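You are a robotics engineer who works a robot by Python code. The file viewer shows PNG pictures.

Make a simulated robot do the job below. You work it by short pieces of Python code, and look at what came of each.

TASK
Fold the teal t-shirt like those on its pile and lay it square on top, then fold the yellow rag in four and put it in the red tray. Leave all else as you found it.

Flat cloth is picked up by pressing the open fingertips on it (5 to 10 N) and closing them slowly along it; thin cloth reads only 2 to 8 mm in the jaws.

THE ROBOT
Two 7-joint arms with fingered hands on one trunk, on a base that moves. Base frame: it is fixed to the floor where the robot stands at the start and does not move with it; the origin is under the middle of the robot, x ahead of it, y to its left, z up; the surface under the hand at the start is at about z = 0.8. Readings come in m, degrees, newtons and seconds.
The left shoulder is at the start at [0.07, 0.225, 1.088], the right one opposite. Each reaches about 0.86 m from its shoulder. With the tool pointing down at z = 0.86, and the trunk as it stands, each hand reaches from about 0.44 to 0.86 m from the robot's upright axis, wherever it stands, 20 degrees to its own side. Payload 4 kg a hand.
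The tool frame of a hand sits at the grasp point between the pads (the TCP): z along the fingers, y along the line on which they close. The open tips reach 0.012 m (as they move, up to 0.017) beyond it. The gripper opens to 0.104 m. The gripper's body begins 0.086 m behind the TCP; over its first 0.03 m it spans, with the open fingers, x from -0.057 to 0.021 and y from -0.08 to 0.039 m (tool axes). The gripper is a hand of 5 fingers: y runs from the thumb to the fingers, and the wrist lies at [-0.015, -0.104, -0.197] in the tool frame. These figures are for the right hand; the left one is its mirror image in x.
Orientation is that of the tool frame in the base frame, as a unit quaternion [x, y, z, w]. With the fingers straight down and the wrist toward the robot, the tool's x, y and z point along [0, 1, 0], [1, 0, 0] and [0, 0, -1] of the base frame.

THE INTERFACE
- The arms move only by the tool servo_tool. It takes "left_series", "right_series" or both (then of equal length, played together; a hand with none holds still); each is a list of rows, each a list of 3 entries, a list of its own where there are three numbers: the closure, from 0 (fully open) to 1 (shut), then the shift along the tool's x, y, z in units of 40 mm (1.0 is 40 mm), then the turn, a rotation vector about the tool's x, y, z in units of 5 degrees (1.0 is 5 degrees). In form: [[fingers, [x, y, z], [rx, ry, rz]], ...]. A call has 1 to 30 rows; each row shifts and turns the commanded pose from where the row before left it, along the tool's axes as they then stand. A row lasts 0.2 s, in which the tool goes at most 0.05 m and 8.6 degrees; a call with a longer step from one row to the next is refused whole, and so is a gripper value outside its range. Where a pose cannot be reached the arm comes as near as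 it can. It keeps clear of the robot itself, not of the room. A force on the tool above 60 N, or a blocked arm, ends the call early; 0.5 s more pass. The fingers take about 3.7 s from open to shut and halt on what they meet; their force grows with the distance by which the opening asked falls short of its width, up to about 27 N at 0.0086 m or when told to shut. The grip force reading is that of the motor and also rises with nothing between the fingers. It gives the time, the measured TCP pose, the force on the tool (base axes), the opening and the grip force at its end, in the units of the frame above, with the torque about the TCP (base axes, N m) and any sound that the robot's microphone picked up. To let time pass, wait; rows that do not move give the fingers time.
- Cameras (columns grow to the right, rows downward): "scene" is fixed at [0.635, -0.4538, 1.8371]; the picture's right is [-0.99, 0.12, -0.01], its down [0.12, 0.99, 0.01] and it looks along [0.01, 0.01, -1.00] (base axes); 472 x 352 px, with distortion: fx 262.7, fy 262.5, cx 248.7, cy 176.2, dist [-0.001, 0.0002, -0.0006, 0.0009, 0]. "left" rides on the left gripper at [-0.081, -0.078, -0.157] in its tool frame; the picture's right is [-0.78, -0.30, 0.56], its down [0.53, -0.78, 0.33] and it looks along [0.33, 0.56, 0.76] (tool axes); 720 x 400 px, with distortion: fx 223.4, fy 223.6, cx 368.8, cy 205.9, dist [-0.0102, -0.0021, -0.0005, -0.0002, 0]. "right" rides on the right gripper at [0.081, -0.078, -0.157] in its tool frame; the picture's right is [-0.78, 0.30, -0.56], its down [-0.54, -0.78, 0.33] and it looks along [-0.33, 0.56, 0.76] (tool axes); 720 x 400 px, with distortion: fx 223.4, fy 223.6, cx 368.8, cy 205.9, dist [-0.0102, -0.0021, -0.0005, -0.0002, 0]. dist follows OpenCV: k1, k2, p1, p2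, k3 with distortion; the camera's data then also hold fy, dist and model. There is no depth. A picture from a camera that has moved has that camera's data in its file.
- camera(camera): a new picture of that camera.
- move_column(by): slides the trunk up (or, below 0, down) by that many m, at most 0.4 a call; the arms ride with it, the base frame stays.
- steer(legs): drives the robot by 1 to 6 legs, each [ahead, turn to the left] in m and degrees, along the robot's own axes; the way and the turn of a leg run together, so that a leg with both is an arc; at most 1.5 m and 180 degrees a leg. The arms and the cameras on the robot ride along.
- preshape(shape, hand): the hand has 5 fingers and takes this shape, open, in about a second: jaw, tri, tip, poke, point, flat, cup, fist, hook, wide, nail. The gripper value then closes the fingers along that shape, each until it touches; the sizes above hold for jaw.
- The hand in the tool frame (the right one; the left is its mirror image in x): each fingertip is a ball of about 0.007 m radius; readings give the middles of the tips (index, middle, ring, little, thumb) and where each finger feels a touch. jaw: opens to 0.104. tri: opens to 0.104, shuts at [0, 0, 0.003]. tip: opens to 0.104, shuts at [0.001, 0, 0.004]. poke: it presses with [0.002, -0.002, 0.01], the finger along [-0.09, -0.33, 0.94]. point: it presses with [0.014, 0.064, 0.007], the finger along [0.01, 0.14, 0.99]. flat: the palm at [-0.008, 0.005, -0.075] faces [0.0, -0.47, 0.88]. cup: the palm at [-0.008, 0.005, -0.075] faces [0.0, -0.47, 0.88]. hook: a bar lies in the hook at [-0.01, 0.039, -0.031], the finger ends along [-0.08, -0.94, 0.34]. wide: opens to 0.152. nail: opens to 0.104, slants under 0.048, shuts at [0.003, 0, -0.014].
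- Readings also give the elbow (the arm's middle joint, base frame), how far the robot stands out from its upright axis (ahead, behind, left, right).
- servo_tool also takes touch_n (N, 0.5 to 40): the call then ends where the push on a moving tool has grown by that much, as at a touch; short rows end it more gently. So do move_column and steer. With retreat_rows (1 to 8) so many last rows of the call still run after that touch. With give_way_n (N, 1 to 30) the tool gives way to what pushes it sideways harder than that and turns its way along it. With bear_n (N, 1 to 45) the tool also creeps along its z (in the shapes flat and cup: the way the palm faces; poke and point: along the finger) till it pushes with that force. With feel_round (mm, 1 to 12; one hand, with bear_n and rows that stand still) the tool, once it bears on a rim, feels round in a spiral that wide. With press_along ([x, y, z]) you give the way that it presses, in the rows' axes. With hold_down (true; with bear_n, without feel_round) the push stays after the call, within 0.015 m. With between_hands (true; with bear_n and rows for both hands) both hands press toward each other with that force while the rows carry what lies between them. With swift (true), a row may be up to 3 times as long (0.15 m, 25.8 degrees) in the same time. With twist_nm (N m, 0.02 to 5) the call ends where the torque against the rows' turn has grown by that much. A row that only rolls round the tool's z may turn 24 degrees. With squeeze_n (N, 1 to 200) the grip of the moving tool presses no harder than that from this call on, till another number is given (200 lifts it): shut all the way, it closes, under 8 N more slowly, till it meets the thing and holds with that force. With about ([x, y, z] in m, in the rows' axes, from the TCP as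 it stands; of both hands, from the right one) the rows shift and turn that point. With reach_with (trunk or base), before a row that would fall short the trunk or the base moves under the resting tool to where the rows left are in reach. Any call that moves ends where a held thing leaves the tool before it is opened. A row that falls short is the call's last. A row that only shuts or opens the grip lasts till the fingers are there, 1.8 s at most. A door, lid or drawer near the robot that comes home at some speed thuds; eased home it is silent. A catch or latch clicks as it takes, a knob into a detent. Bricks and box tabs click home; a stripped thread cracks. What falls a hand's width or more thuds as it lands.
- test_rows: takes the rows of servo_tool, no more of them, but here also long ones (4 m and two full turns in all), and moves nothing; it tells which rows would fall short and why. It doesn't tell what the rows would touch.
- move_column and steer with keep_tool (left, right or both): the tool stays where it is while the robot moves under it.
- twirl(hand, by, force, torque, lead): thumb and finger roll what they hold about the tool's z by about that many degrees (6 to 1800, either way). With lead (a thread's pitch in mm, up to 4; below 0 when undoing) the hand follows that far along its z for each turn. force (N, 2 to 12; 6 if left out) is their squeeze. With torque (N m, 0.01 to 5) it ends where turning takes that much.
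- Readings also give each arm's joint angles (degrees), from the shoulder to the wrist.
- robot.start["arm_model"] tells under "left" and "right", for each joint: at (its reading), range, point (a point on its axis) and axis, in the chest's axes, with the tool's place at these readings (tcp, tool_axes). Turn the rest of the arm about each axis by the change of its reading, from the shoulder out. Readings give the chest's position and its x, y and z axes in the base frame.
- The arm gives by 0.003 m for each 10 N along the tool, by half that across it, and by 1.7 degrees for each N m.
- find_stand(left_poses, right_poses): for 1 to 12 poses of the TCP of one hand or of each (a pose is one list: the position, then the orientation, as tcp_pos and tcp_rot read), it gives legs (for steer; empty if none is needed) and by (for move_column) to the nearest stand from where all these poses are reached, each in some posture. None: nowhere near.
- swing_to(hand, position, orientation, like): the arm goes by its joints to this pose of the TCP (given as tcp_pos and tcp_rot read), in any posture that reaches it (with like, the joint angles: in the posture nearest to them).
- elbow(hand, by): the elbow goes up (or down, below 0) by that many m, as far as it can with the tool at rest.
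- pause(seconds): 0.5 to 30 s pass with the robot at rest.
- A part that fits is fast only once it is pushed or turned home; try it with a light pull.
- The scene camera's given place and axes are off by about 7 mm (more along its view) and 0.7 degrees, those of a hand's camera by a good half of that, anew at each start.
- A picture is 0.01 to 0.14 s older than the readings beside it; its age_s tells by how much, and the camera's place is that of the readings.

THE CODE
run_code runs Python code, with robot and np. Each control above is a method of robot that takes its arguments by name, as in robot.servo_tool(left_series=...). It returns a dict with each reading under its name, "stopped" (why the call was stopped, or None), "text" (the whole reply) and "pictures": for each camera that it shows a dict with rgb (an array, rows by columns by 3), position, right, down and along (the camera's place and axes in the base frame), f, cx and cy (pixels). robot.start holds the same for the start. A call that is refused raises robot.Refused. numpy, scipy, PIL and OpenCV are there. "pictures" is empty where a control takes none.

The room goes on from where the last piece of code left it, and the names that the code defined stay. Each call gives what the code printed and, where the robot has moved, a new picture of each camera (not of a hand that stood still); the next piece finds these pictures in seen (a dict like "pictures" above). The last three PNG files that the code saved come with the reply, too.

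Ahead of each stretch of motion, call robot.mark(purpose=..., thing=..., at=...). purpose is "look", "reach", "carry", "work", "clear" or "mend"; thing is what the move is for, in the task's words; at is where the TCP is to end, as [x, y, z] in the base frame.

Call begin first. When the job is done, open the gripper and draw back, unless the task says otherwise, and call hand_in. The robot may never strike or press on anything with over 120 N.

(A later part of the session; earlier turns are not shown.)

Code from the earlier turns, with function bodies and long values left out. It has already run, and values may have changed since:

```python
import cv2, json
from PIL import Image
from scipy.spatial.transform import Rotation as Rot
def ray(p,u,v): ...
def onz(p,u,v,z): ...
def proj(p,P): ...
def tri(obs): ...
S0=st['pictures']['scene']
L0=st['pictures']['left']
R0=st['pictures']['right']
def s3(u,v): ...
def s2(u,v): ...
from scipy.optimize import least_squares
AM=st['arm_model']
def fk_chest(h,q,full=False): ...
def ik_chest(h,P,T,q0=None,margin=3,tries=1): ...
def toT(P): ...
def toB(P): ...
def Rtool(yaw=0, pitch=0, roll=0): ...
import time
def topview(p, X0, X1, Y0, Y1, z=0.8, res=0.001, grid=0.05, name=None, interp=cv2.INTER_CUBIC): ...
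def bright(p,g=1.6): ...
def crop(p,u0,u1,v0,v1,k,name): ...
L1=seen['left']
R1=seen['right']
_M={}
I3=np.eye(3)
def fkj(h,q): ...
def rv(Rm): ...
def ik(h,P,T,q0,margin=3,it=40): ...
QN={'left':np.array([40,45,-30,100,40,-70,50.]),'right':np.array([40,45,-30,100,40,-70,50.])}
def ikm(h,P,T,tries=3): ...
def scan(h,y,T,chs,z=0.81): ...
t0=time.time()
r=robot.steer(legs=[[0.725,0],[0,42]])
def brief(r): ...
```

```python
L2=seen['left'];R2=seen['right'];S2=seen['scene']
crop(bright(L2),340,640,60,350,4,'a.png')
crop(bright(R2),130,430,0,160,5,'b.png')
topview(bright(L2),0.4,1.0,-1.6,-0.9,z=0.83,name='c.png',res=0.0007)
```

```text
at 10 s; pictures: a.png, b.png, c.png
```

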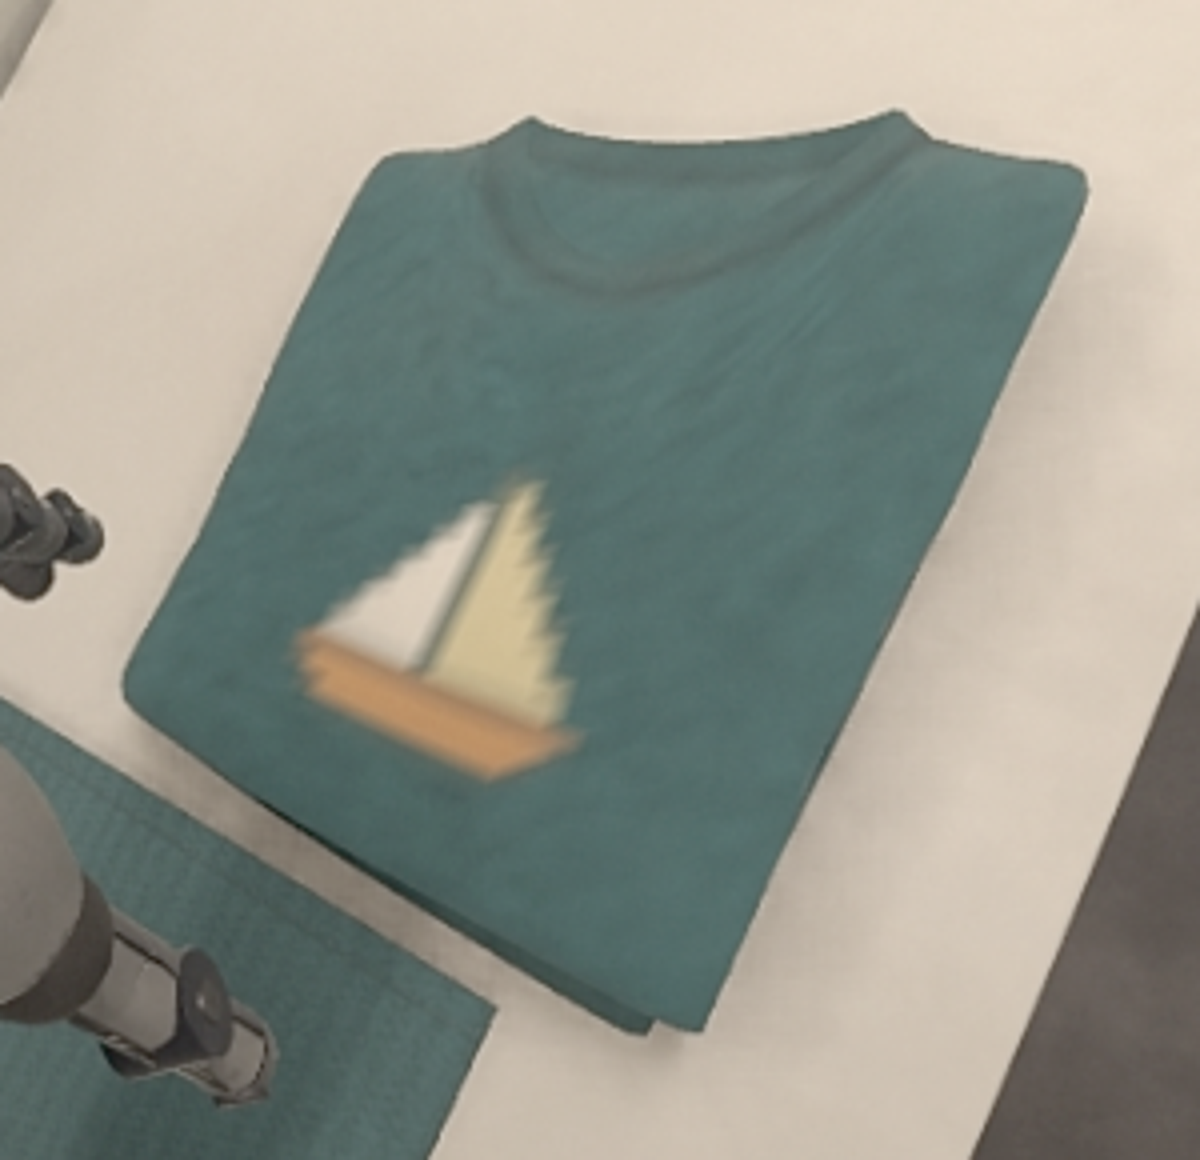

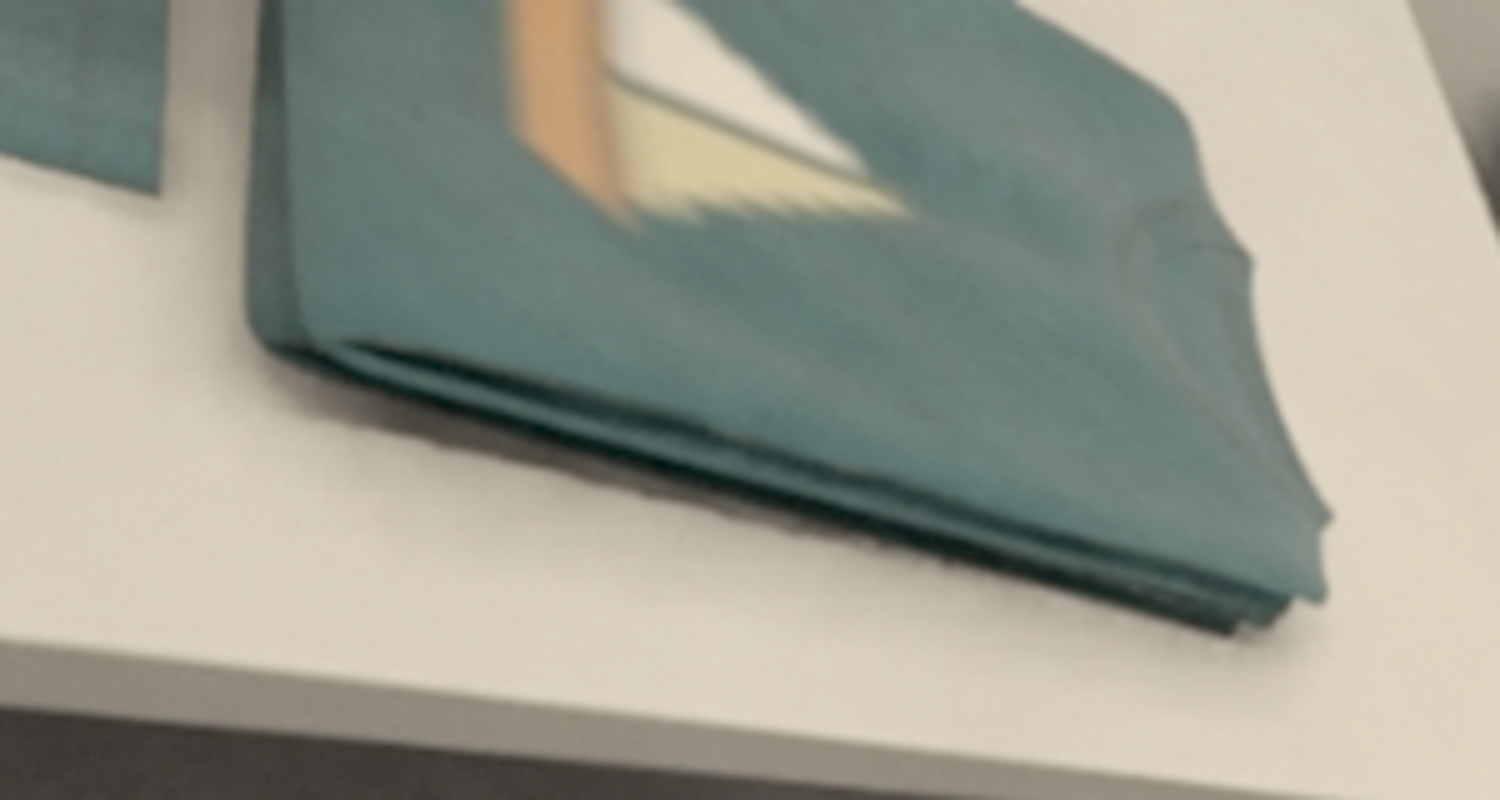

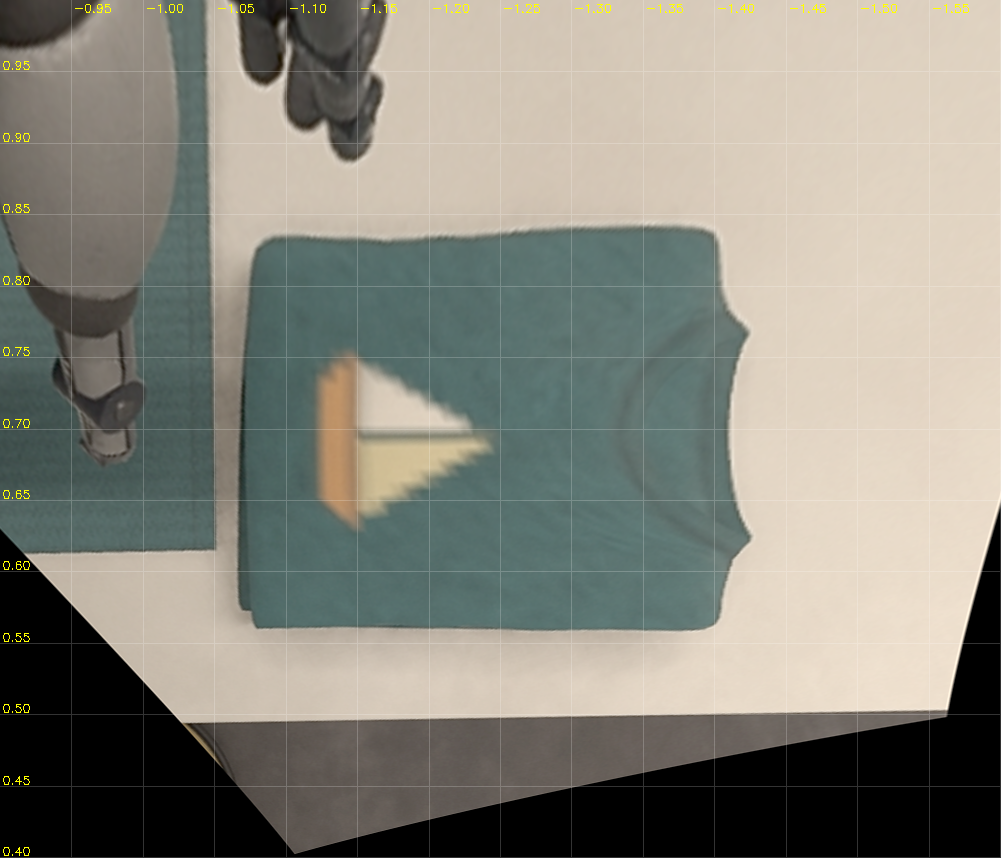

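```python
def ck(u,v,u0,v0,k): return (u0+(u+.5)/k-.5,v0+(v+.5)/k-.5)
a_=lambda u,v: ck(u,v,340,60,4)
b_=lambda u,v: ck(u,v,130,0,5)
for n,(ua,ub) in dict(hem=((496,1009),(161,196)),colN=((899,109),(1335,517)),colF=((531,117),(1254,263)),bow=((583,738),(637,232))).items():
    X,e=tri([(L2,*a_(*ua)),(R2,*b_(*ub))]);print(n,toT(X),np.round(e,4))
robot.mark(purpose="reach",thing="teal t-shirt",at=[0.67,-0.83,1.04])
r=robot.steer(legs=[[0,35.3]])
brief(r)
```

```text
hem [ 0.6205 -1.0463  0.8016] [0.0007 0.0007]
colN [ 0.6245 -1.4367  0.8205] [0.0021 0.0021]
colF [ 0.7729 -1.4342  0.82  ] [0.0016 0.0016]
bow [ 0.6281 -1.1528  0.8321] [0.001 0.001]
t 12.6 stopped None base [0.0615, -0.7394, -8.6] chest [0.0616, -0.7389, 1.0878]
  left T [ 0.7817 -0.7361  1.0423] F [-0.1  0.7 -0.5] w 0.1037 gf 0.1 q [83.6, 4.8, -51.5, 80.3, 39.2, -106.6, 52.0]
  right T [ 0.5577 -1.0328  0.9331] F [-0.8  2.   0.8] w 0.1037 gf 0.0 q [9.8, 99.9, -3.0, 142.5, 70.3, -64.8, 59.2]
at 13 s; pictures: scene, right, left
```

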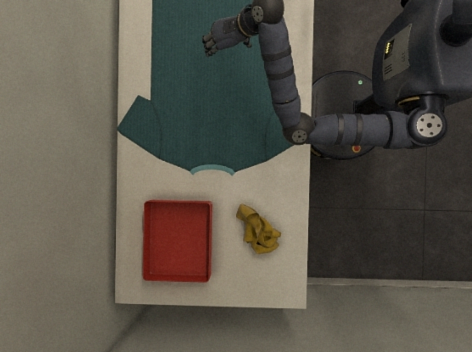

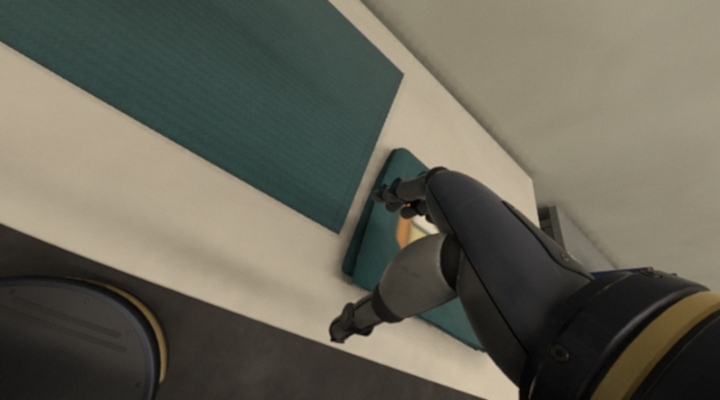

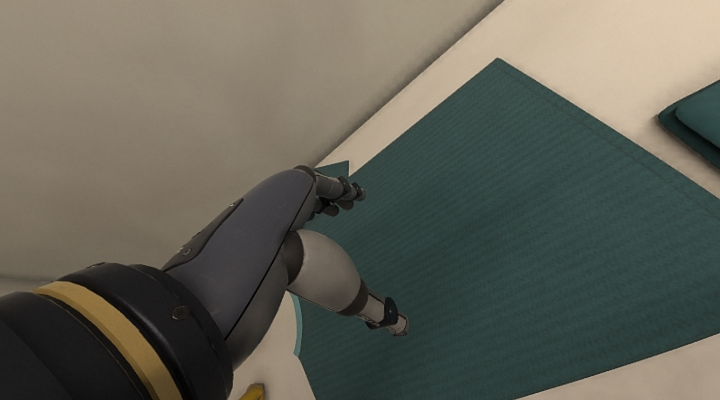

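```python
L3=seen['left'];R3=seen['right'];S3=seen['scene']
PIC=dict(S0=S0,L0=L0,R0=R0,L1=L1,L2=L2,R2=R2,L3=L3,R3=R3)
obs=[('TNL','S0',*s3(918,925)),('TNL','L0',*s2(857,775)),('TFL','S0',*s3(346,908)),('TFL','L0',*s2(699,190)),
('cN','S0',*s3(697,527)),('cN','L0',*s2(1410,114)),('cN','R0',*s2(857,331)),('cN','L3',293,354),
('cF','S0',*s3(579,525)),('cF','L0',*s2(1238,15)),('cF','R0',*s2(884,263)),
('slF','S0',*s3(351,388)),('slF','R0',*s2(975,245)),('slF2','S0',*s3(416,286)),('slF2','R0',*s2(1015,322)),('slF2','L3',348,161),
('slN','S0',*s3(933,399)),('slN','R0',453,339),('slN','L1',305,344),
('hemN','L2',*a_(496,1009)),('hemN','R2',*b_(161,196)),('hemN','R3',339,233),
('hemF','L3',498,58),('hemF','R3',404,74),
('TFR','L2',371,27),('TFR','L1',221,130),('TFR','R3',533,178),('TNR','L1',305,49),('TNR','R2',476,170),
('colN','L2',*a_(899,109)),('colN','R2',*b_(1335,517)),('colF','L2',*a_(531,117)),('colF','R2',*b_(1254,263))]
def sheet(obs,name,PIC=PIC,k=9,w=10,cols=7):
    tiles=[]
    for n,c,u,v in obs:
        im=bright(PIC[c])['rgb']
        M=np.array([[1/k,0,u-w],[0,1/k,v-w]])
        t=cv2.warpAffine(im,M,(2*w*k,2*w*k),flags=cv2.INTER_CUBIC|cv2.WARP_INVERSE_MAP)
        cv2.drawMarker(t,(w*k,w*k),(255,0,0),cv2.MARKER_CROSS,14,1);cv2.putText(t,n+' '+c,(2,12),0,0.45,(255,255,0),1)
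        tiles.append(t)
    while len(tiles)%cols: tiles.append(np.zeros_like(tiles[0]))
    Image.fromarray(np.vstack([np.hstack(tiles[i:i+cols]) for i in range(0,len(tiles),cols)])).save(name)
sheet(obs,'a.png')
```

```text
at 13 s; pictures: a.png
```

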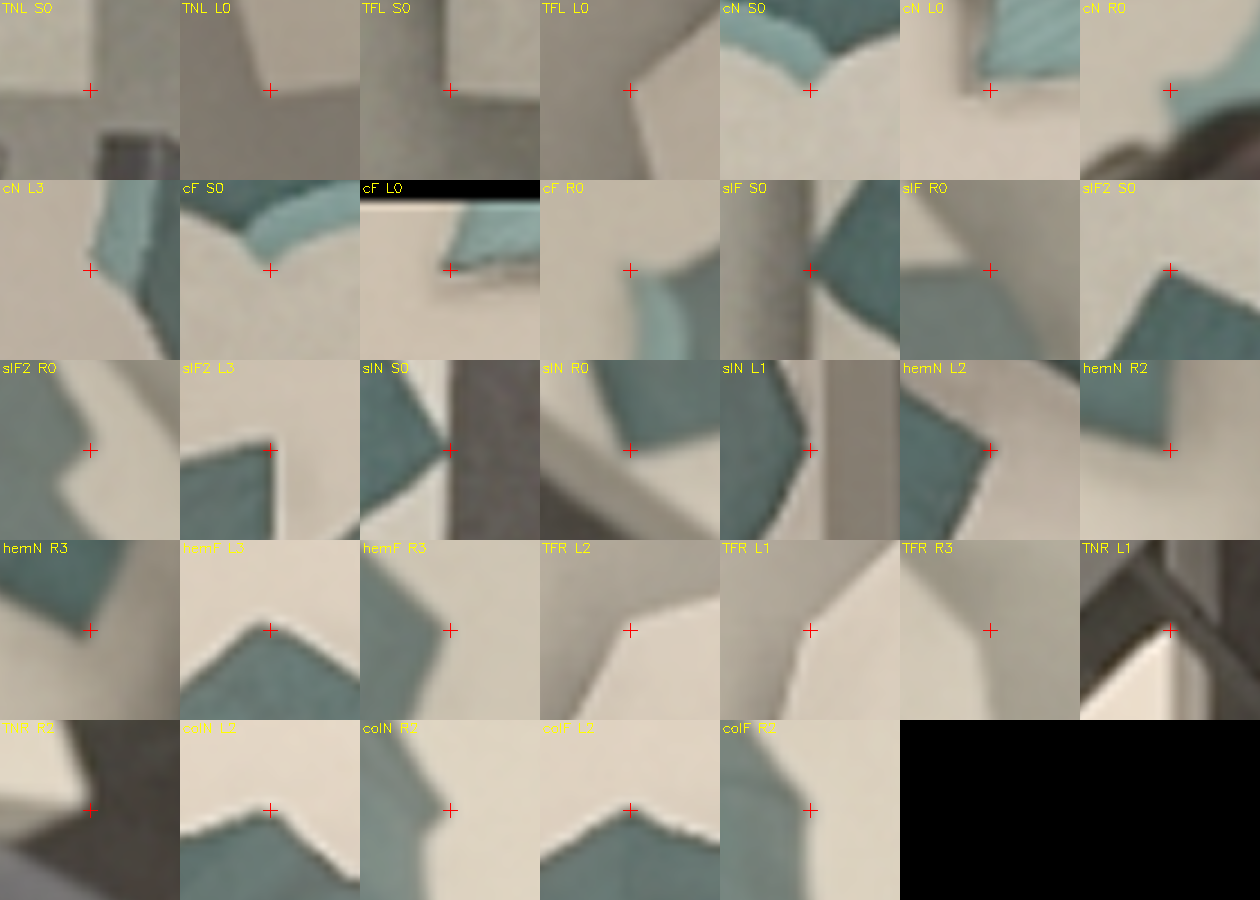

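```python
cor=[(.7,.7),(-.9,.6),(-.5,.4),(0,-.2),(0,.2),(-1.3,-1.1),(-.8,-.8),(-.2,-1.1),(-.9,-.2),(-1,0),(-.9,.2),(0,0),(-.9,-.2),(-.2,-.4),(.2,-.2),(.4,-1),(-.2,.2),(-.9,.6),(-.2,-.9),(.2,-.4),(-.2,0),(-.5,1.3),(-.8,-1.1),(-.5,-.3),(-.9,-.9),(-.8,-.2),(-1.7,.5),(-.2,-.9),(0,-.8),(0,0),(0,0),(0,0),(0,0)]
OBS=[(n,c,u+d[0],v+d[1]) for (n,c,u,v),d in zip(obs,cor)]
def adj(p,x):
    Rc=np.stack([p['right'],p['down'],p['along']],1);U,_,Vt=np.linalg.svd(Rc);Rc=U@Vt
    q=dict(p);q['position']=np.array(p['position'])+Rc@x[:3];R2_=Rc@Rot.from_rotvec(x[3:]).as_matrix()
    q['right'],q['down'],q['along']=R2_.T;return q
def runba(OBS,PIC,zprior=(0.8,0.01),free=('colN','colF')):
    names=sorted({o[0] for o in OBS})
    X0={n:np.mean([onz(PIC[c],u,v,0.8) for m,c,u,v in OBS if m==n],0) for n in names}
    x0=np.r_[np.zeros(18),0.8,np.concatenate([X0[n] for n in names])]
    def f(x):
        cam={'S':x[:6],'L':x[6:12],'R':x[12:18]};P={k:adj(p,cam[k[0]]) for k,p in PIC.items()}
        X=dict(zip(names,x[19:].reshape(-1,3)));res=[]
        for n,c,u,v in OBS: res+=list((proj(P[c],X[n])[0]-[u,v])/0.5)
        for n in names:
            if n not in free: res.append((X[n][2]-x[18]-(0 if n[0]=='T' else 0.002))/0.001)
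        res+=list(x[:3]/[.005,.005,.01])+list(x[3:6]/np.radians(.5))
        for o in (6,12): res+=list(x[o:o+3]/.003)+list(x[o+3:o+6]/np.radians(.3))
        res.append((x[18]-zprior[0])/zprior[1])
        return np.array(res)
    s=least_squares(f,x0,loss='soft_l1')
    return s,dict(zip(names,s.x[19:].reshape(-1,3)))
s,XX=runba(OBS,PIC)
print(s.x[:18].reshape(3,6)*[1000,1000,1000,57.3,57.3,57.3],s.x[18])
print(np.round(s.fun[:2*len(OBS)].reshape(-1,2).T*.5,1))
for n in XX: print(n,toT(XX[n]))
CAL={'scene':s.x[:6],'left':s.x[6:12],'right':s.x[12:18]}
def cal(n,p=None): return adj(seen[n] if p is None else p,CAL[n])
Sc=cal('scene',S0)
for n,uv in dict(slN=(933,399),slN2=(871,293),pitN=(834,309),sideN=(840,0),slF=(351,388),slF2=(416,286),pitF=(452,301),sideF=(457,0),shN=(800,484),shF=(481,478)).items():
    print(n,toT(onz(Sc,*s3(*uv),s.x[18])))
```

```text
[[-0.2879  3.3103  8.3878 -0.0413 -0.2525 -1.2484]
 [-0.4911 -1.4102 -2.7112 -0.4105  0.2965 -0.1383]
 [-0.9174 -0.6431  2.8121  0.1944 -0.1333 -0.1142]] 0.8021055910397937
[[-0.3 -0.1  0.1  0.  -0.2  0.  -0.2 -0.   0.4  0.1 -0.  -0.1  0.2 -0.1
  -0.2  0.2  0.5  0.  -0.1  0.  -0.2  0.  -0.1  0.5  0.1 -0.1 -0.1  0.1
   0.  -0.   0.1 -0.   0.1]
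 [-0.2  0.1  0.1 -0.1 -0.1 -0.2 -0.   0.2 -0.2 -0.1 -0.8  0.4  0.4  0.
  -0.   0.1  0.1 -0.1 -0.1 -0.3  0.2 -0.1  0.2  0.2 -0.1  0.1 -0.   0.
  -0.1  0.1  0.   0.1  0. ]]
TFL [1.2183 0.1853 0.802 ]
TFR [ 1.2622 -1.711   0.8022]
TNL [0.4603 0.1689 0.8021]
TNR [ 0.4993 -1.7262  0.8021]
cF [ 0.929  -0.3388  0.8035]
cN [ 0.7734 -0.341   0.8038]
colF [ 0.7689 -1.4294  0.8228]
colN [ 0.6219 -1.4324  0.8239]
hemF [ 1.113  -1.0376  0.8042]
hemN [ 0.6161 -1.0467  0.8046]
slF [ 1.2336 -0.5018  0.8041]
slF2 [ 1.1536 -0.6409  0.8045]
slN [ 0.4732 -0.519   0.8039]
slN [ 0.4741 -0.5203  0.8021]
slN2 [ 0.5604 -0.6539  0.8021]
pitN [ 0.6072 -0.6314  0.8021]
sideN [ 0.6175 -1.0281  0.8021]
slF [ 1.2341 -0.5038  0.8021]
slF2 [ 1.1533 -0.6401  0.8021]
pitF [ 1.1053 -0.6225  0.8021]
sideF [ 1.1138 -1.0118  0.8021]
shN [ 0.6411 -0.4031  0.8021]
shF [ 1.0583 -0.3933  0.8021]
at 13 s; pictures: none, as the robot has not moved
```

```python
TH=np.radians(-7.0);RT=Rot.from_euler('z',TH).as_matrix();ZT=0.802
for n in XX: print(n,toT(XX[n]))
for n,uv in dict(slN=(933,399),slN2=(871,293),pitN=(834,309),sideN=(840,0),slF=(351,388),slF2=(416,286),pitF=(452,301),sideF=(457,0),shN=(800,484),shF=(481,478)).items():
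    print(n,toT(onz(Sc,*s3(*uv),ZT)))
print('robot',toT(r['chest position']),r['chest axes'])
topview(bright(cal('left',L2)),0.42,0.9,-1.55,-0.95,z=0.829,name='a.png',res=0.0006)
topview(bright(Sc),0.4,1.3,-1.1,0.2,z=ZT,name='b.png',res=0.001)
topview(bright(cal('right',R3)),0.42,1.2,-1.3,-0.6,z=ZT+.002,name='c.png',res=0.001)
```

```text
TFL [1.2219 0.1597 0.802 ]
TFR [ 1.2261 -1.7371  0.8022]
TNL [0.4638 0.1592 0.8021]
TNR [ 0.4631 -1.7363  0.8021]
cF [ 0.9217 -0.3581  0.8035]
cN [ 0.7661 -0.3571  0.8038]
colF [ 0.7387 -1.4452  0.8228]
colN [ 0.5918 -1.4451  0.8239]
hemF [ 1.091  -1.0607  0.8042]
hemN [ 0.594  -1.0593  0.8046]
slF [ 1.2228 -0.5275  0.8041]
slF2 [ 1.1399 -0.6649  0.8045]
slN [ 0.4622 -0.5288  0.8039]
slN [ 0.4631 -0.5302  0.802 ]
slN2 [ 0.5465 -0.6655  0.802 ]
pitN [ 0.5938 -0.6441  0.802 ]
sideN [ 0.5958 -1.0409  0.802 ]
slF [ 1.2233 -0.5295  0.802 ]
slF2 [ 1.1397 -0.6642  0.802 ]
pitF [ 1.092  -0.6455  0.802 ]
sideF [ 1.0924 -1.035   0.802 ]
shN [ 0.6325 -0.4165  0.802 ]
shF [ 1.0499 -0.4154  0.802 ]
robot [ 0.1512 -0.7259  1.0878] [[0.9884, -0.1517, 0.0001], [0.1517, 0.9884, 0.0008], [-0.0002, -0.0008, 1.0]]
at 13 s; pictures: a.png, b.png, c.png
```

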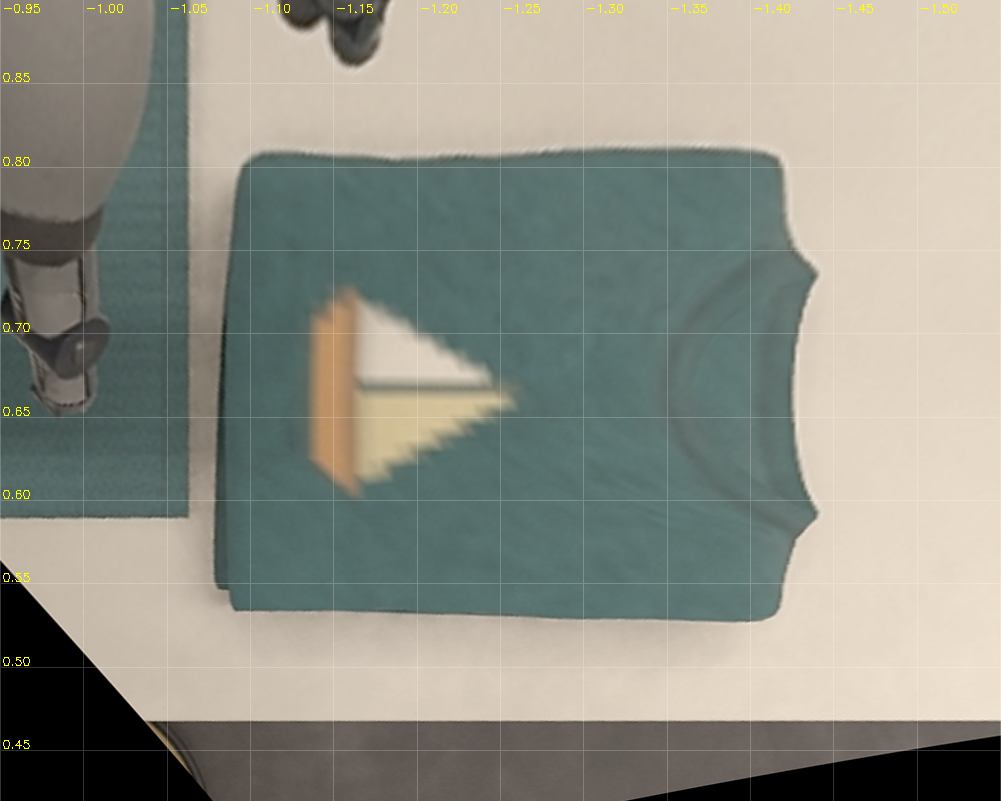

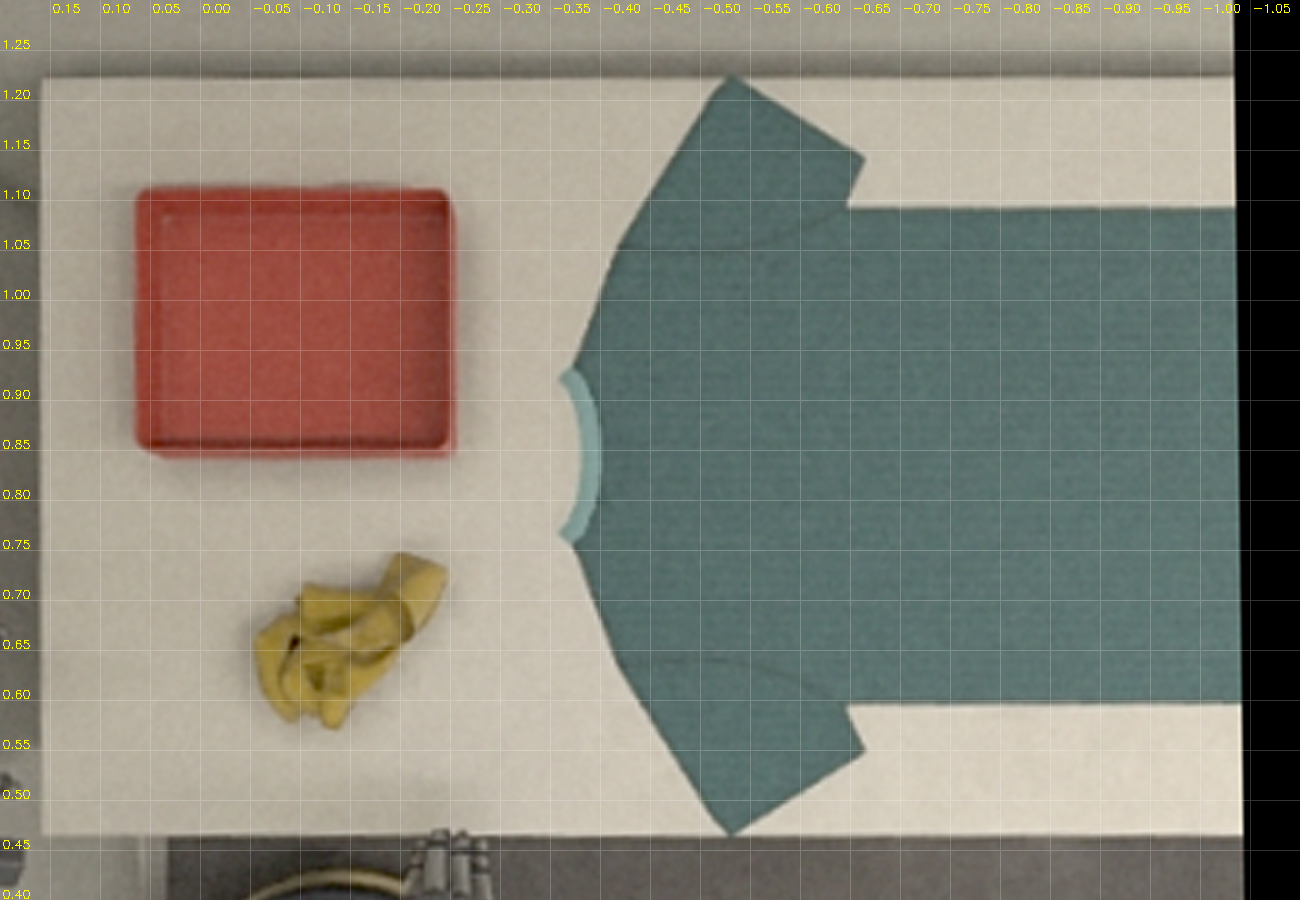

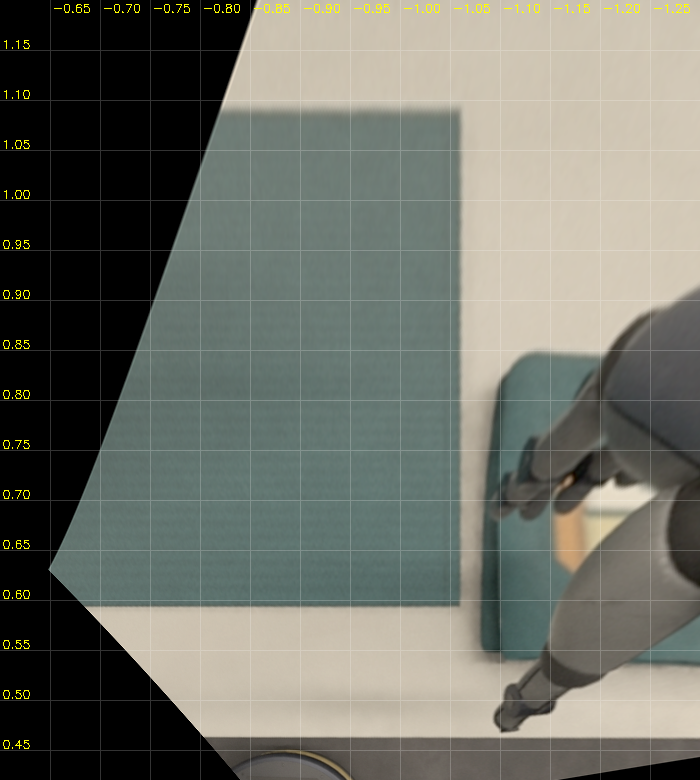

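```python
from scipy.spatial.transform import Slerp, RotationSpline
from scipy.interpolate import CubicSpline, PchipInterpolator
CUR=dict(r)
def upd(r):
    for k,v in r.items():
        if k not in('pictures','text'): CUR[k]=v
    return r
def pose(h):
    return toT(CUR[h+'_tcp_pos']),RT.T@Rot.from_quat(CUR[h+'_tcp_rot']).as_matrix()
def chest():
    return toT(CUR['chest position']),RT.T@np.array(CUR['chest axes']).T
def ORI(yaw=0,tx=0,ty=0):
    # table axes. yaw: heading of thumb->fingers; tx>0: tips lean to +X; ty>0: tips lean to +Y
    return Rot.from_rotvec(np.radians([ty,-tx,0])).as_matrix()@Rtool(yaw)
GRIP={'left':0.0,'right':0.0}
def path(h,wps,start=None):
    # wps: list of (pos,R,grip); returns a dense smooth path as a function of s in [0,len(wps)]
    p0,R0_=pose(h) if start is None else start[:2]
    g0=GRIP[h] if start is None else start[2]
    P=np.array([p0]+[w[0] for w in wps],float);Rs=[R0_]+[w[1] for w in wps];G=np.array([g0]+[w[2] for w in wps],float)
    return P,Rs,G
def plan(wl=None,wr=None,v=0.035,w=6.0,ease=True,n=None,lin=False):
    W={h:x for h,x in (('left',wl),('right',wr)) if x}
    D={h:path(h,x) for h,x in W.items()}
    K=len(next(iter(W.values())))
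    seg=np.zeros(K)
    for h,(P,Rs,G) in D.items():
        for i in range(K):
            seg[i]=max(seg[i],np.linalg.norm(P[i+1]-P[i])/v,np.degrees(np.linalg.norm(rv(Rs[i].T@Rs[i+1])))/w,abs(G[i+1]-G[i])/0.06,1e-3)
    S=np.r_[0,np.cumsum(seg)]
    N=n or int(np.ceil(S[-1]*(1.15 if ease else 1.0)+(1 if ease else 0)))
    if ease and N>3:
        k=min(3,N//2);ww=np.ones(N);ramp=(np.arange(k)+1)/(k+1);ww[:k]=ramp;ww[-k:]=np.minimum(ww[-k:],ramp[::-1])
    else: ww=np.ones(N)
    s=np.cumsum(ww)/ww.sum()*S[-1];s[-1]=S[-1]
    out={}
    for h,(P,Rs,G) in D.items():
        pp=(np.stack([np.interp(s,S,P[:,j]) for j in range(3)],1) if lin or K==1 else PchipInterpolator(S,P)(s))
        rr=Slerp(S,Rot.from_matrix(np.array(Rs)))(np.clip(s,0,S[-1])).as_matrix()
        out[h]=list(zip(pp,rr,np.interp(s,S,G)))
    return out
def rows_of(h,seq,start=None):
    p,R=pose(h) if start is None else start;rows=[]
    for q,Q,g in seq:
        rows.append([float(np.clip(g,0,1)),[float(x) for x in R.T@(q-p)/0.04],[float(x) for x in np.degrees(rv(R.T@Q))/5]])
        p,R=q,Q
    return rows
def simik(pl,ch=None,q0=None,verbose=True):
    cp,cR=chest() if ch is None else ch;res={}
    for h,seq in pl.items():
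        q=np.array(CUR[h+'_joint angles'] if q0 is None else q0[h],float);worst=0;es=[]
        for p,R,g in seq:
            q,e,pts=ik(h,cR.T@(p-cp),cR.T@R,q,margin=1);es.append(e)
        res[h]=q
        if verbose: print(h,'n',len(seq),'max err mm %.1f at %d'%(max(es)*1000,int(np.argmax(es))),'q',np.round(q),'elbow',cR@pts[3]+cp)
    return res
def test(pl):
    kw={h+'_series':rows_of(h,seq)[:30] for h,seq in pl.items()}
    t=robot.test_rows(**kw);print(t['text'][:900]);return t
def run(pl,quiet=False,**kw):
    N=len(next(iter(pl.values())));r=None
    nch=int(np.ceil(N/30));cut=np.linspace(0,N,nch+1).round().astype(int)
    for i0,i1 in zip(cut[:-1],cut[1:]):
        a={h+'_series':rows_of(h,seq[i0:i1]) for h,seq in pl.items()}
        r=upd(robot.servo_tool(**a,**kw))
        for h,seq in pl.items(): GRIP[h]=float(seq[i1-1][2])
        if r['stopped']: break
    if not quiet: brief(r)
    return r
def mark(purpose,thing,at): robot.mark(purpose=purpose,thing=thing,at=[float(x) for x in toB(at)])
cp,cR=chest()
for dz in (0,0.06,0.12):
    print('dz',dz)
    for h,pts_,yaw in (('left',[(0.512,-0.545,0.815),(0.395,-0.545,0.85),(0.45,-0.545,0.94),(0.584,-0.545,0.98),(0.76,-0.545,0.85)],-90),('right',[(0.608,-1.0,0.815),(0.49,-1.0,0.84),(0.584,-1.0,0.90),(0.67,-1.0,0.84)],90)):
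        for p in pts_:
            q,e,pt=ikm(h,cR.T@(np.array(p)-cp-[0,0,dz]),cR.T@ORI(yaw));print(h,p,'%.1f'%(e*1000),np.round(q),cR@pt[3]+cp+[0,0,dz])
```

```text
dz 0
left (0.512, -0.545, 0.815) 0.1 [ 29.  65. -36. 128.  94. -70. -40.] [ 0.3232 -0.2103  0.9674]
left (0.395, -0.545, 0.85) 36.9 [  3.  73. -10. 141. 104. -72. -40.] [ 0.2626 -0.1894  0.9889]
left (0.45, -0.545, 0.94) 1.3 [ 31.  60.  -9. 141. 108. -92. -20.] [ 0.3413 -0.2225  0.9547]
left (0.584, -0.545, 0.98) 0.0 [ 60.  52. -33. 113. 106. -95. -30.] [ 0.4269 -0.2553  0.9968]
left (0.76, -0.545, 0.85) 0.3 [ 64.  35. -49.  68.  94. -88. -63.] [ 0.4907 -0.3348  0.979 ]
right (0.608, -1.0, 0.815) 0.0 [ 42.  58. -39. 100. 100. -83. -61.] [ 0.3432 -1.2284  0.9587]
right (0.49, -1.0, 0.84) 0.3 [ 20.  79. -24. 125. 110. -71. -57.] [ 0.246  -1.276   1.0263]
right (0.584, -1.0, 0.9) 0.0 [ 47.  61. -33. 107. 106. -91. -52.] [ 0.343  -1.2388  0.9836]
right (0.67, -1.0, 0.84) 0.0 [ 54.  49. -43.  86.  99. -90. -64.] [ 0.3979 -1.1988  0.9652]
dz 0.06
left (0.512, -0.545, 0.815) 0.2 [ 24.  64. -41. 124.  88. -64. -46.] [ 0.314  -0.2141  1.0122]
left (0.395, -0.545, 0.85) 23.3 [  2.  79. -27. 141.  94. -55. -45.] [ 0.2581 -0.1809  1.0797]
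left (0.45, -0.545, 0.94) 4.4 [ 20.  68. -16. 141. 101. -78. -31.] [ 0.2999 -0.2009  1.0346]
left (0.584, -0.545, 0.98) 0.0 [ 52.  55. -35. 115. 102. -88. -36.] [ 0.4024 -0.2451  1.037 ]
left (0.76, -0.545, 0.85) 0.0 [ 60.  34. -50.  66.  93. -83. -67.] [ 0.483  -0.3386  1.0171]
right (0.608, -1.0, 0.815) 0.0 [ 37.  56. -42.  96.  98. -78. -67.] [ 0.3362 -1.2232  1.0019]
right (0.49, -1.0, 0.84) 0.0 [ 15.  76. -30. 122. 104. -65. -62.] [ 0.245  -1.2718  1.067 ]
right (0.584, -1.0, 0.9) 0.0 [ 40.  61. -35. 106. 103. -84. -58.] [ 0.3278 -1.2398  1.0294]
right (0.67, -1.0, 0.84) 0.0 [ 49.  48. -45.  83.  97. -84. -69.] [ 0.3894 -1.1949  1.0064]
dz 0.12
left (0.512, -0.545, 0.815) 0.0 [ 21.  61. -46. 118.  84. -58. -51.] [ 0.3097 -0.2223  1.0536]
left (0.395, -0.545, 0.85) 0.8 [  1.  78. -40. 141.  75. -46. -40.] [ 0.2548 -0.1836  1.1266]
left (0.45, -0.545, 0.94) 0.0 [ 19.  75. -31. 140.  93. -63. -37.] [ 0.2842 -0.1882  1.124 ]
left (0.584, -0.545, 0.98) 0.0 [ 44.  56. -38. 115.  97. -81. -41.] [ 0.3823 -0.2399  1.0806]
left (0.76, -0.545, 0.85) 0.0 [ 56.  32. -52.  60.  92. -78. -73.] [ 0.4783 -0.3486  1.0574]
right (0.608, -1.0, 0.815) 0.2 [ 34.  54. -45.  91.  96. -73. -73.] [ 0.3339 -1.2136  1.0437]
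right (0.49, -1.0, 0.84) 0.0 [ 13.  72. -35. 117.  98. -61. -67.] [ 0.2463 -1.2641  1.1014]
right (0.584, -1.0, 0.9) 0.0 [ 35.  60. -39. 103.  99. -78. -63.] [ 0.3188 -1.2365  1.0741]
right (0.67, -1.0, 0.84) 0.0 [ 45.  46. -47.  78.  96. -79. -75.] [ 0.3855 -1.1861  1.048 ]
at 13 s; pictures: none, as the robot has not moved
```

```python
mark("reach","teal t-shirt",[0.51,-0.55,0.845])
r=upd(robot.move_column(by=0.13,keep_tool='both'));brief(r)
pl=plan(wl=[((0.58,-0.585,0.93),ORI(-65),0.3),((0.51,-0.55,0.845),ORI(-90),0.42)],
        wr=[((0.598,-1.012,0.90),ORI(65),0.3),((0.608,-1.0085,0.845),ORI(90),0.42)])
simik(pl);t=test(pl)
```

```text
t 15.1 stopped None base [0.0616, -0.7394, -8.7] chest [0.0619, -0.7383, 1.2171]
  left T [ 0.7666 -0.7522  1.041 ] F [ 0.1 -0.4 -1.1] w 0.1037 gf 0.1 q [69.6, 8.9, -58.0, 86.7, 32.1, -97.4, 56.6]
  right T [ 0.5361 -1.0437  0.9323] F [0.3 3.5 0.6] w 0.1037 gf 0.2 q [-1.3, 84.1, -17.9, 140.3, 38.7, -62.2, 62.8]
left n 19 max err mm 0.3 at 17 q [ 29.  65. -54. 121.  86. -56. -47.] elbow [ 0.323  -0.2137  1.0868]
right n 19 max err mm 0.2 at 0 q [ 31.  53. -37.  92.  94. -78. -72.] elbow [ 0.3283 -1.2112  1.0462]
every row is in reach
left fingertips at the last pose, as now bent (base frame): [[0.426, -0.664, 0.843], [0.443, -0.667, 0.842], [0.459, -0.67, 0.846], [0.475, -0.669, 0.865], [0.446, -0.549, 0.844]]
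right fingertips at the last pose, as now bent (base frame): [[0.481, -1.016, 0.843], [0.498, -1.017, 0.842], [0.515, -1.019, 0.846], [0.53, -1.023, 0.865], [0.473, -1.133, 0.844]]
at 15 s; pictures: scene
```

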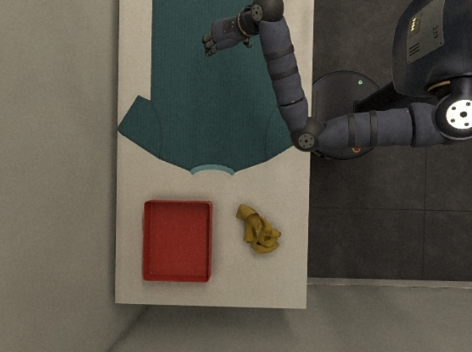

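```python
r=run(pl)
for h in ('left','right'): print(h,CUR[h+'_fingertips'],np.degrees(rv(pose(h)[1].T@pl[h][-1][1])))
```

```text
t 19.3 stopped None base [0.0616, -0.7394, -8.7] chest [0.0618, -0.738, 1.2182]
  left T [ 0.5097 -0.5496  0.8453] F [0.9 0.4 0.3] w 0.0603 gf 0.1 q [28.4, 64.6, -53.6, 121.2, 86.1, -56.0, -47.7]
  right T [ 0.6076 -1.0084  0.8463] F [1.2 1.5 3.9] w 0.0596 gf 0.1 q [30.9, 52.5, -36.7, 92.2, 93.4, -78.7, -71.9]
left [[-0.0057, 0.038, 0.004], [0.0109, 0.0386, 0.0038], [0.0272, 0.038, 0.0005], [0.0431, 0.0398, -0.0117], [0.0004, -0.0378, 0.0029]] [0.1214 0.1074 0.0046]
right [[0.0054, 0.0372, 0.0039], [-0.0105, 0.0373, 0.0041], [-0.0273, 0.0366, 0.0], [-0.0432, 0.0394, -0.0116], [-0.0002, -0.0384, 0.0032]] [0.     0.     0.3479]
at 19 s; pictures: scene, right, left
```

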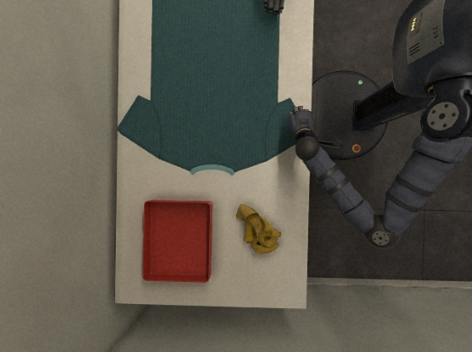

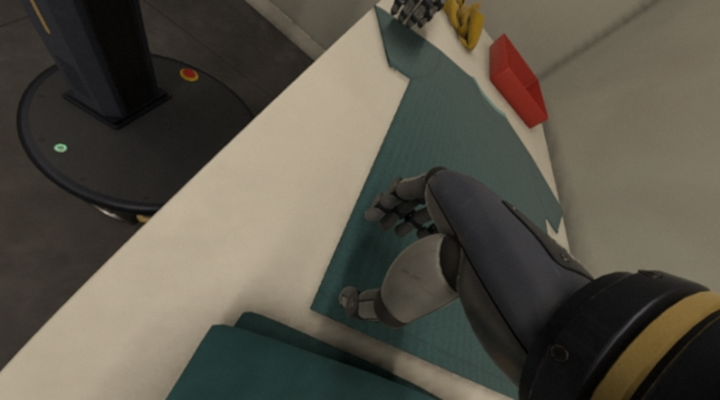

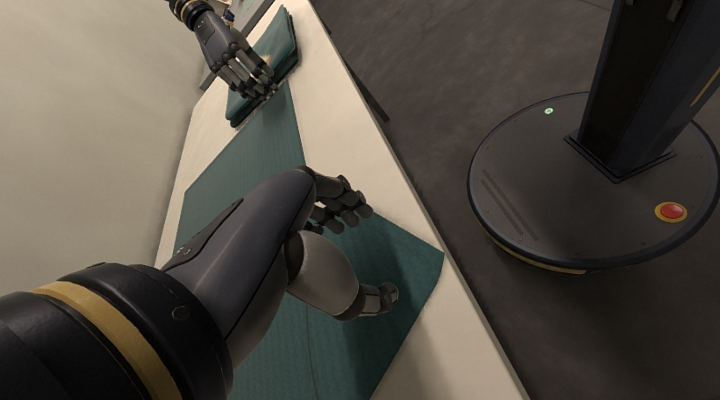

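```python
def tips(h):
    p,R=pose(h);return p+np.array(CUR[h+'_fingertips'])@R.T
def handview(h,name,zland=None,box=None,k=4,pts=None,g=1.7,p=None):
    p=cal(h,p);im=bright(p,g)['rgb']
    u0,u1,v0,v1=box or ((240,520,150,380) if h=='left' else (230,510,150,380))
    big=cv2.resize(im[v0:v1,u0:u1],None,fx=k,fy=k,interpolation=cv2.INTER_CUBIC)
    def dot(P,c,rad=4):
        for u,v in proj(p,toB(P)): cv2.circle(big,(int((u-u0+.5)*k),int((v-v0+.5)*k)),rad,c,1,cv2.LINE_AA)
    if zland is not None:
        T=tips(h);dot(T,(255,255,0));T=T.copy();T[:,2]=zland;dot(T[[0,1,2,4]],(255,0,0),6)
    if pts is not None: dot(np.array(pts),(255,0,255),6)
    if name: Image.fromarray(big).save(name)
    return big
handview('left','a.png',ZT+.002,pts=[[0.4625,-0.529,0.804]]);handview('right','b.png',ZT+.002,pts=[[0.594,-1.0593,0.804]]);
```

```text
at 19 s; pictures: a.png, b.png
```

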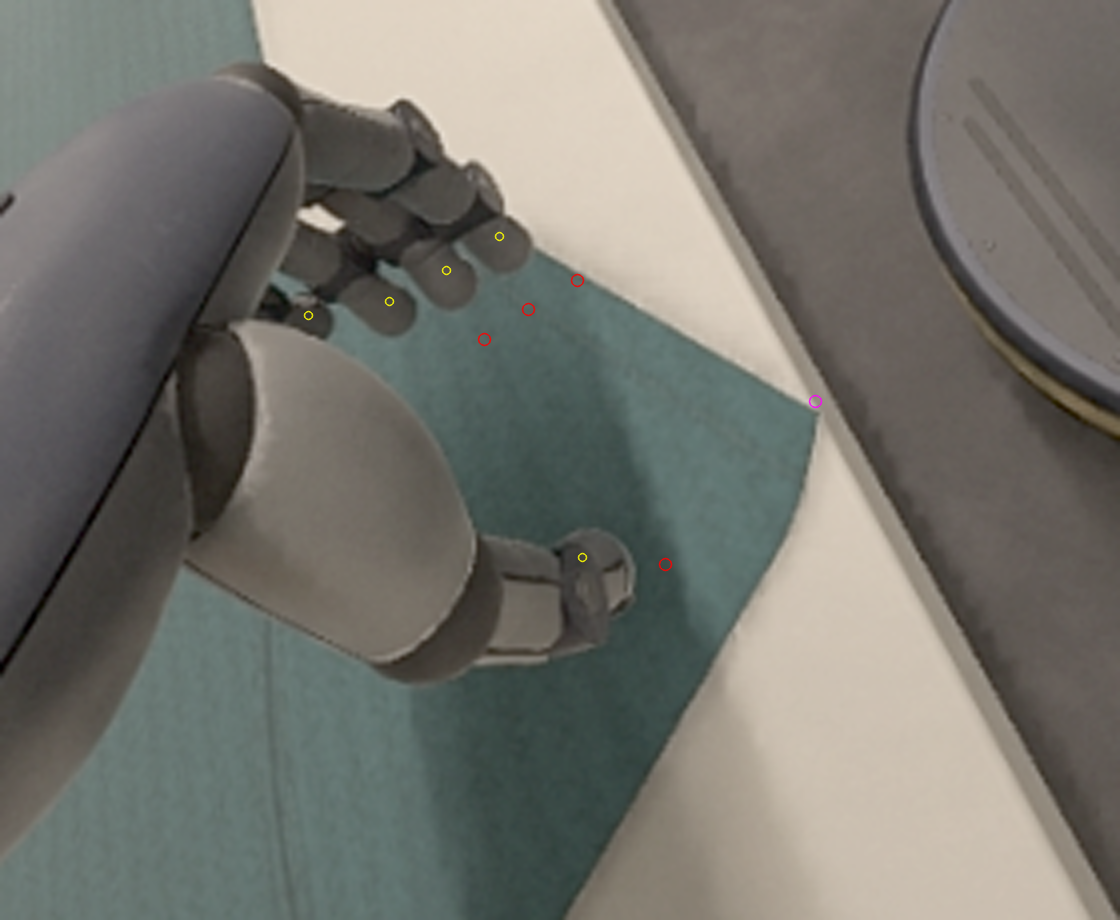

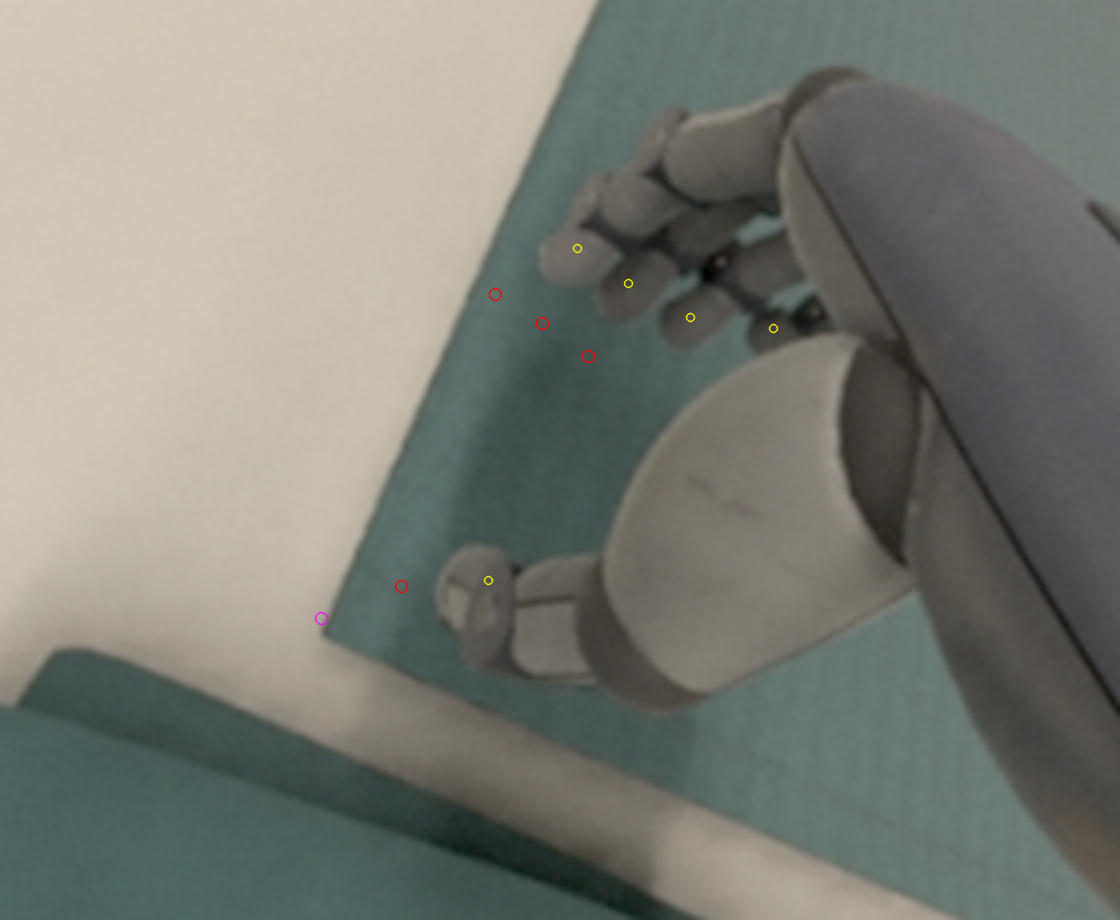

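```python
mark("reach","teal t-shirt",[0.511,-0.543,0.814])
pl=plan(wl=[((0.511,-0.543,0.819),ORI(-90),0.42)],wr=[((0.608,-1.011,0.819),ORI(90),0.42)],v=0.012)
r=run(pl)
Z=[0,0,0]
r=upd(robot.servo_tool(left_series=[[0.42,Z,Z]]*5,right_series=[[0.42,Z,Z]]*5,bear_n=7))
print(r['text'])
```

```text
t 20.5 stopped None base [0.0616, -0.7394, -8.7] chest [0.062, -0.7382, 1.2182]
  left T [ 0.5113 -0.5436  0.8195] F [-0.2 -0.8  0.1] w 0.0603 gf 0.1 q [26.3, 63.7, -54.6, 117.8, 85.7, -53.8, -51.4]
  right T [ 0.6082 -1.0105  0.8184] F [0.9 0.4 1.8] w 0.0596 gf 0.1 q [29.2, 51.0, -37.3, 89.1, 92.3, -76.6, -74.7]
t: 21.7
left_tcp_pos: [0.4414, -0.6021, 0.8128]
left_tcp_rot: [0.998, -0.061, 0.003, 0.002]
left_ft_force: [0.1, -1.7, 6.7]
left_mean force: [-0.16, -0.95, 2.89]
left_moment: [-0.09, 0.16, 0.01]
left_grip_width: 0.0601
left_grasp_force: 0.0
left_shape: jaw
left_fingertips: [[-0.0063, 0.0368, 0.0044], [0.0106, 0.037, 0.0044], [0.0272, 0.038, 0.0005], [0.0431, 0.0398, -0.0117], [0.0004, -0.0378, 0.0029]]
left_joint angles: [25.8, 63.2, -54.9, 116.8, 85.3, -53.1, -52.4]
left_elbow: [0.289, -0.255, 1.076]
right_tcp_pos: [0.4803, -1.0777, 0.8136]
right_tcp_rot: [0.064, 0.998, 0.001, 0.001]
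right_ft_force: [0.7, 1.2, 5.9]
right_mean force: [0.74, 1.39, 2.17]
right_moment: [-0.4, -0.08, 0.31]
right_grip_width: 0.0598
right_grasp_force: 0.1
right_shape: jaw
right_fingertips: [[0.0054, 0.0372, 0.0039], [-0.0105, 0.0373, 0.0041], [-0.0273, 0.0366, 0.0], [-0.0432, 0.0394, -0.0116], [-0.0002, -0.0384, 0.0032]]
right_joint angles: [28.9, 50.7, -37.4, 88.3, 92.1, -76.2, -75.5]
right_elbow: [0.177, -1.234, 1.035]
left joints allow a turn about the tool's z of: [200.0, -170.0]
right joints allow a turn about the tool's z of: [190.0, -130.0]
trunk travel left (down, up): [-0.713, 0.227]
robot x, y, heading: [0.0616, -0.7394, -8.7]
stands out: [0.53, 0.27, 0.59, 0.55]
chest position: [0.0606, -0.7379, 1.2184]
chest axes: [[0.9883, -0.1524, 0.0011], [0.1524, 0.9883, 0.0], [-0.0011, 0.0001, 1.0]]
at 22 s; pictures: scene, right, left
```

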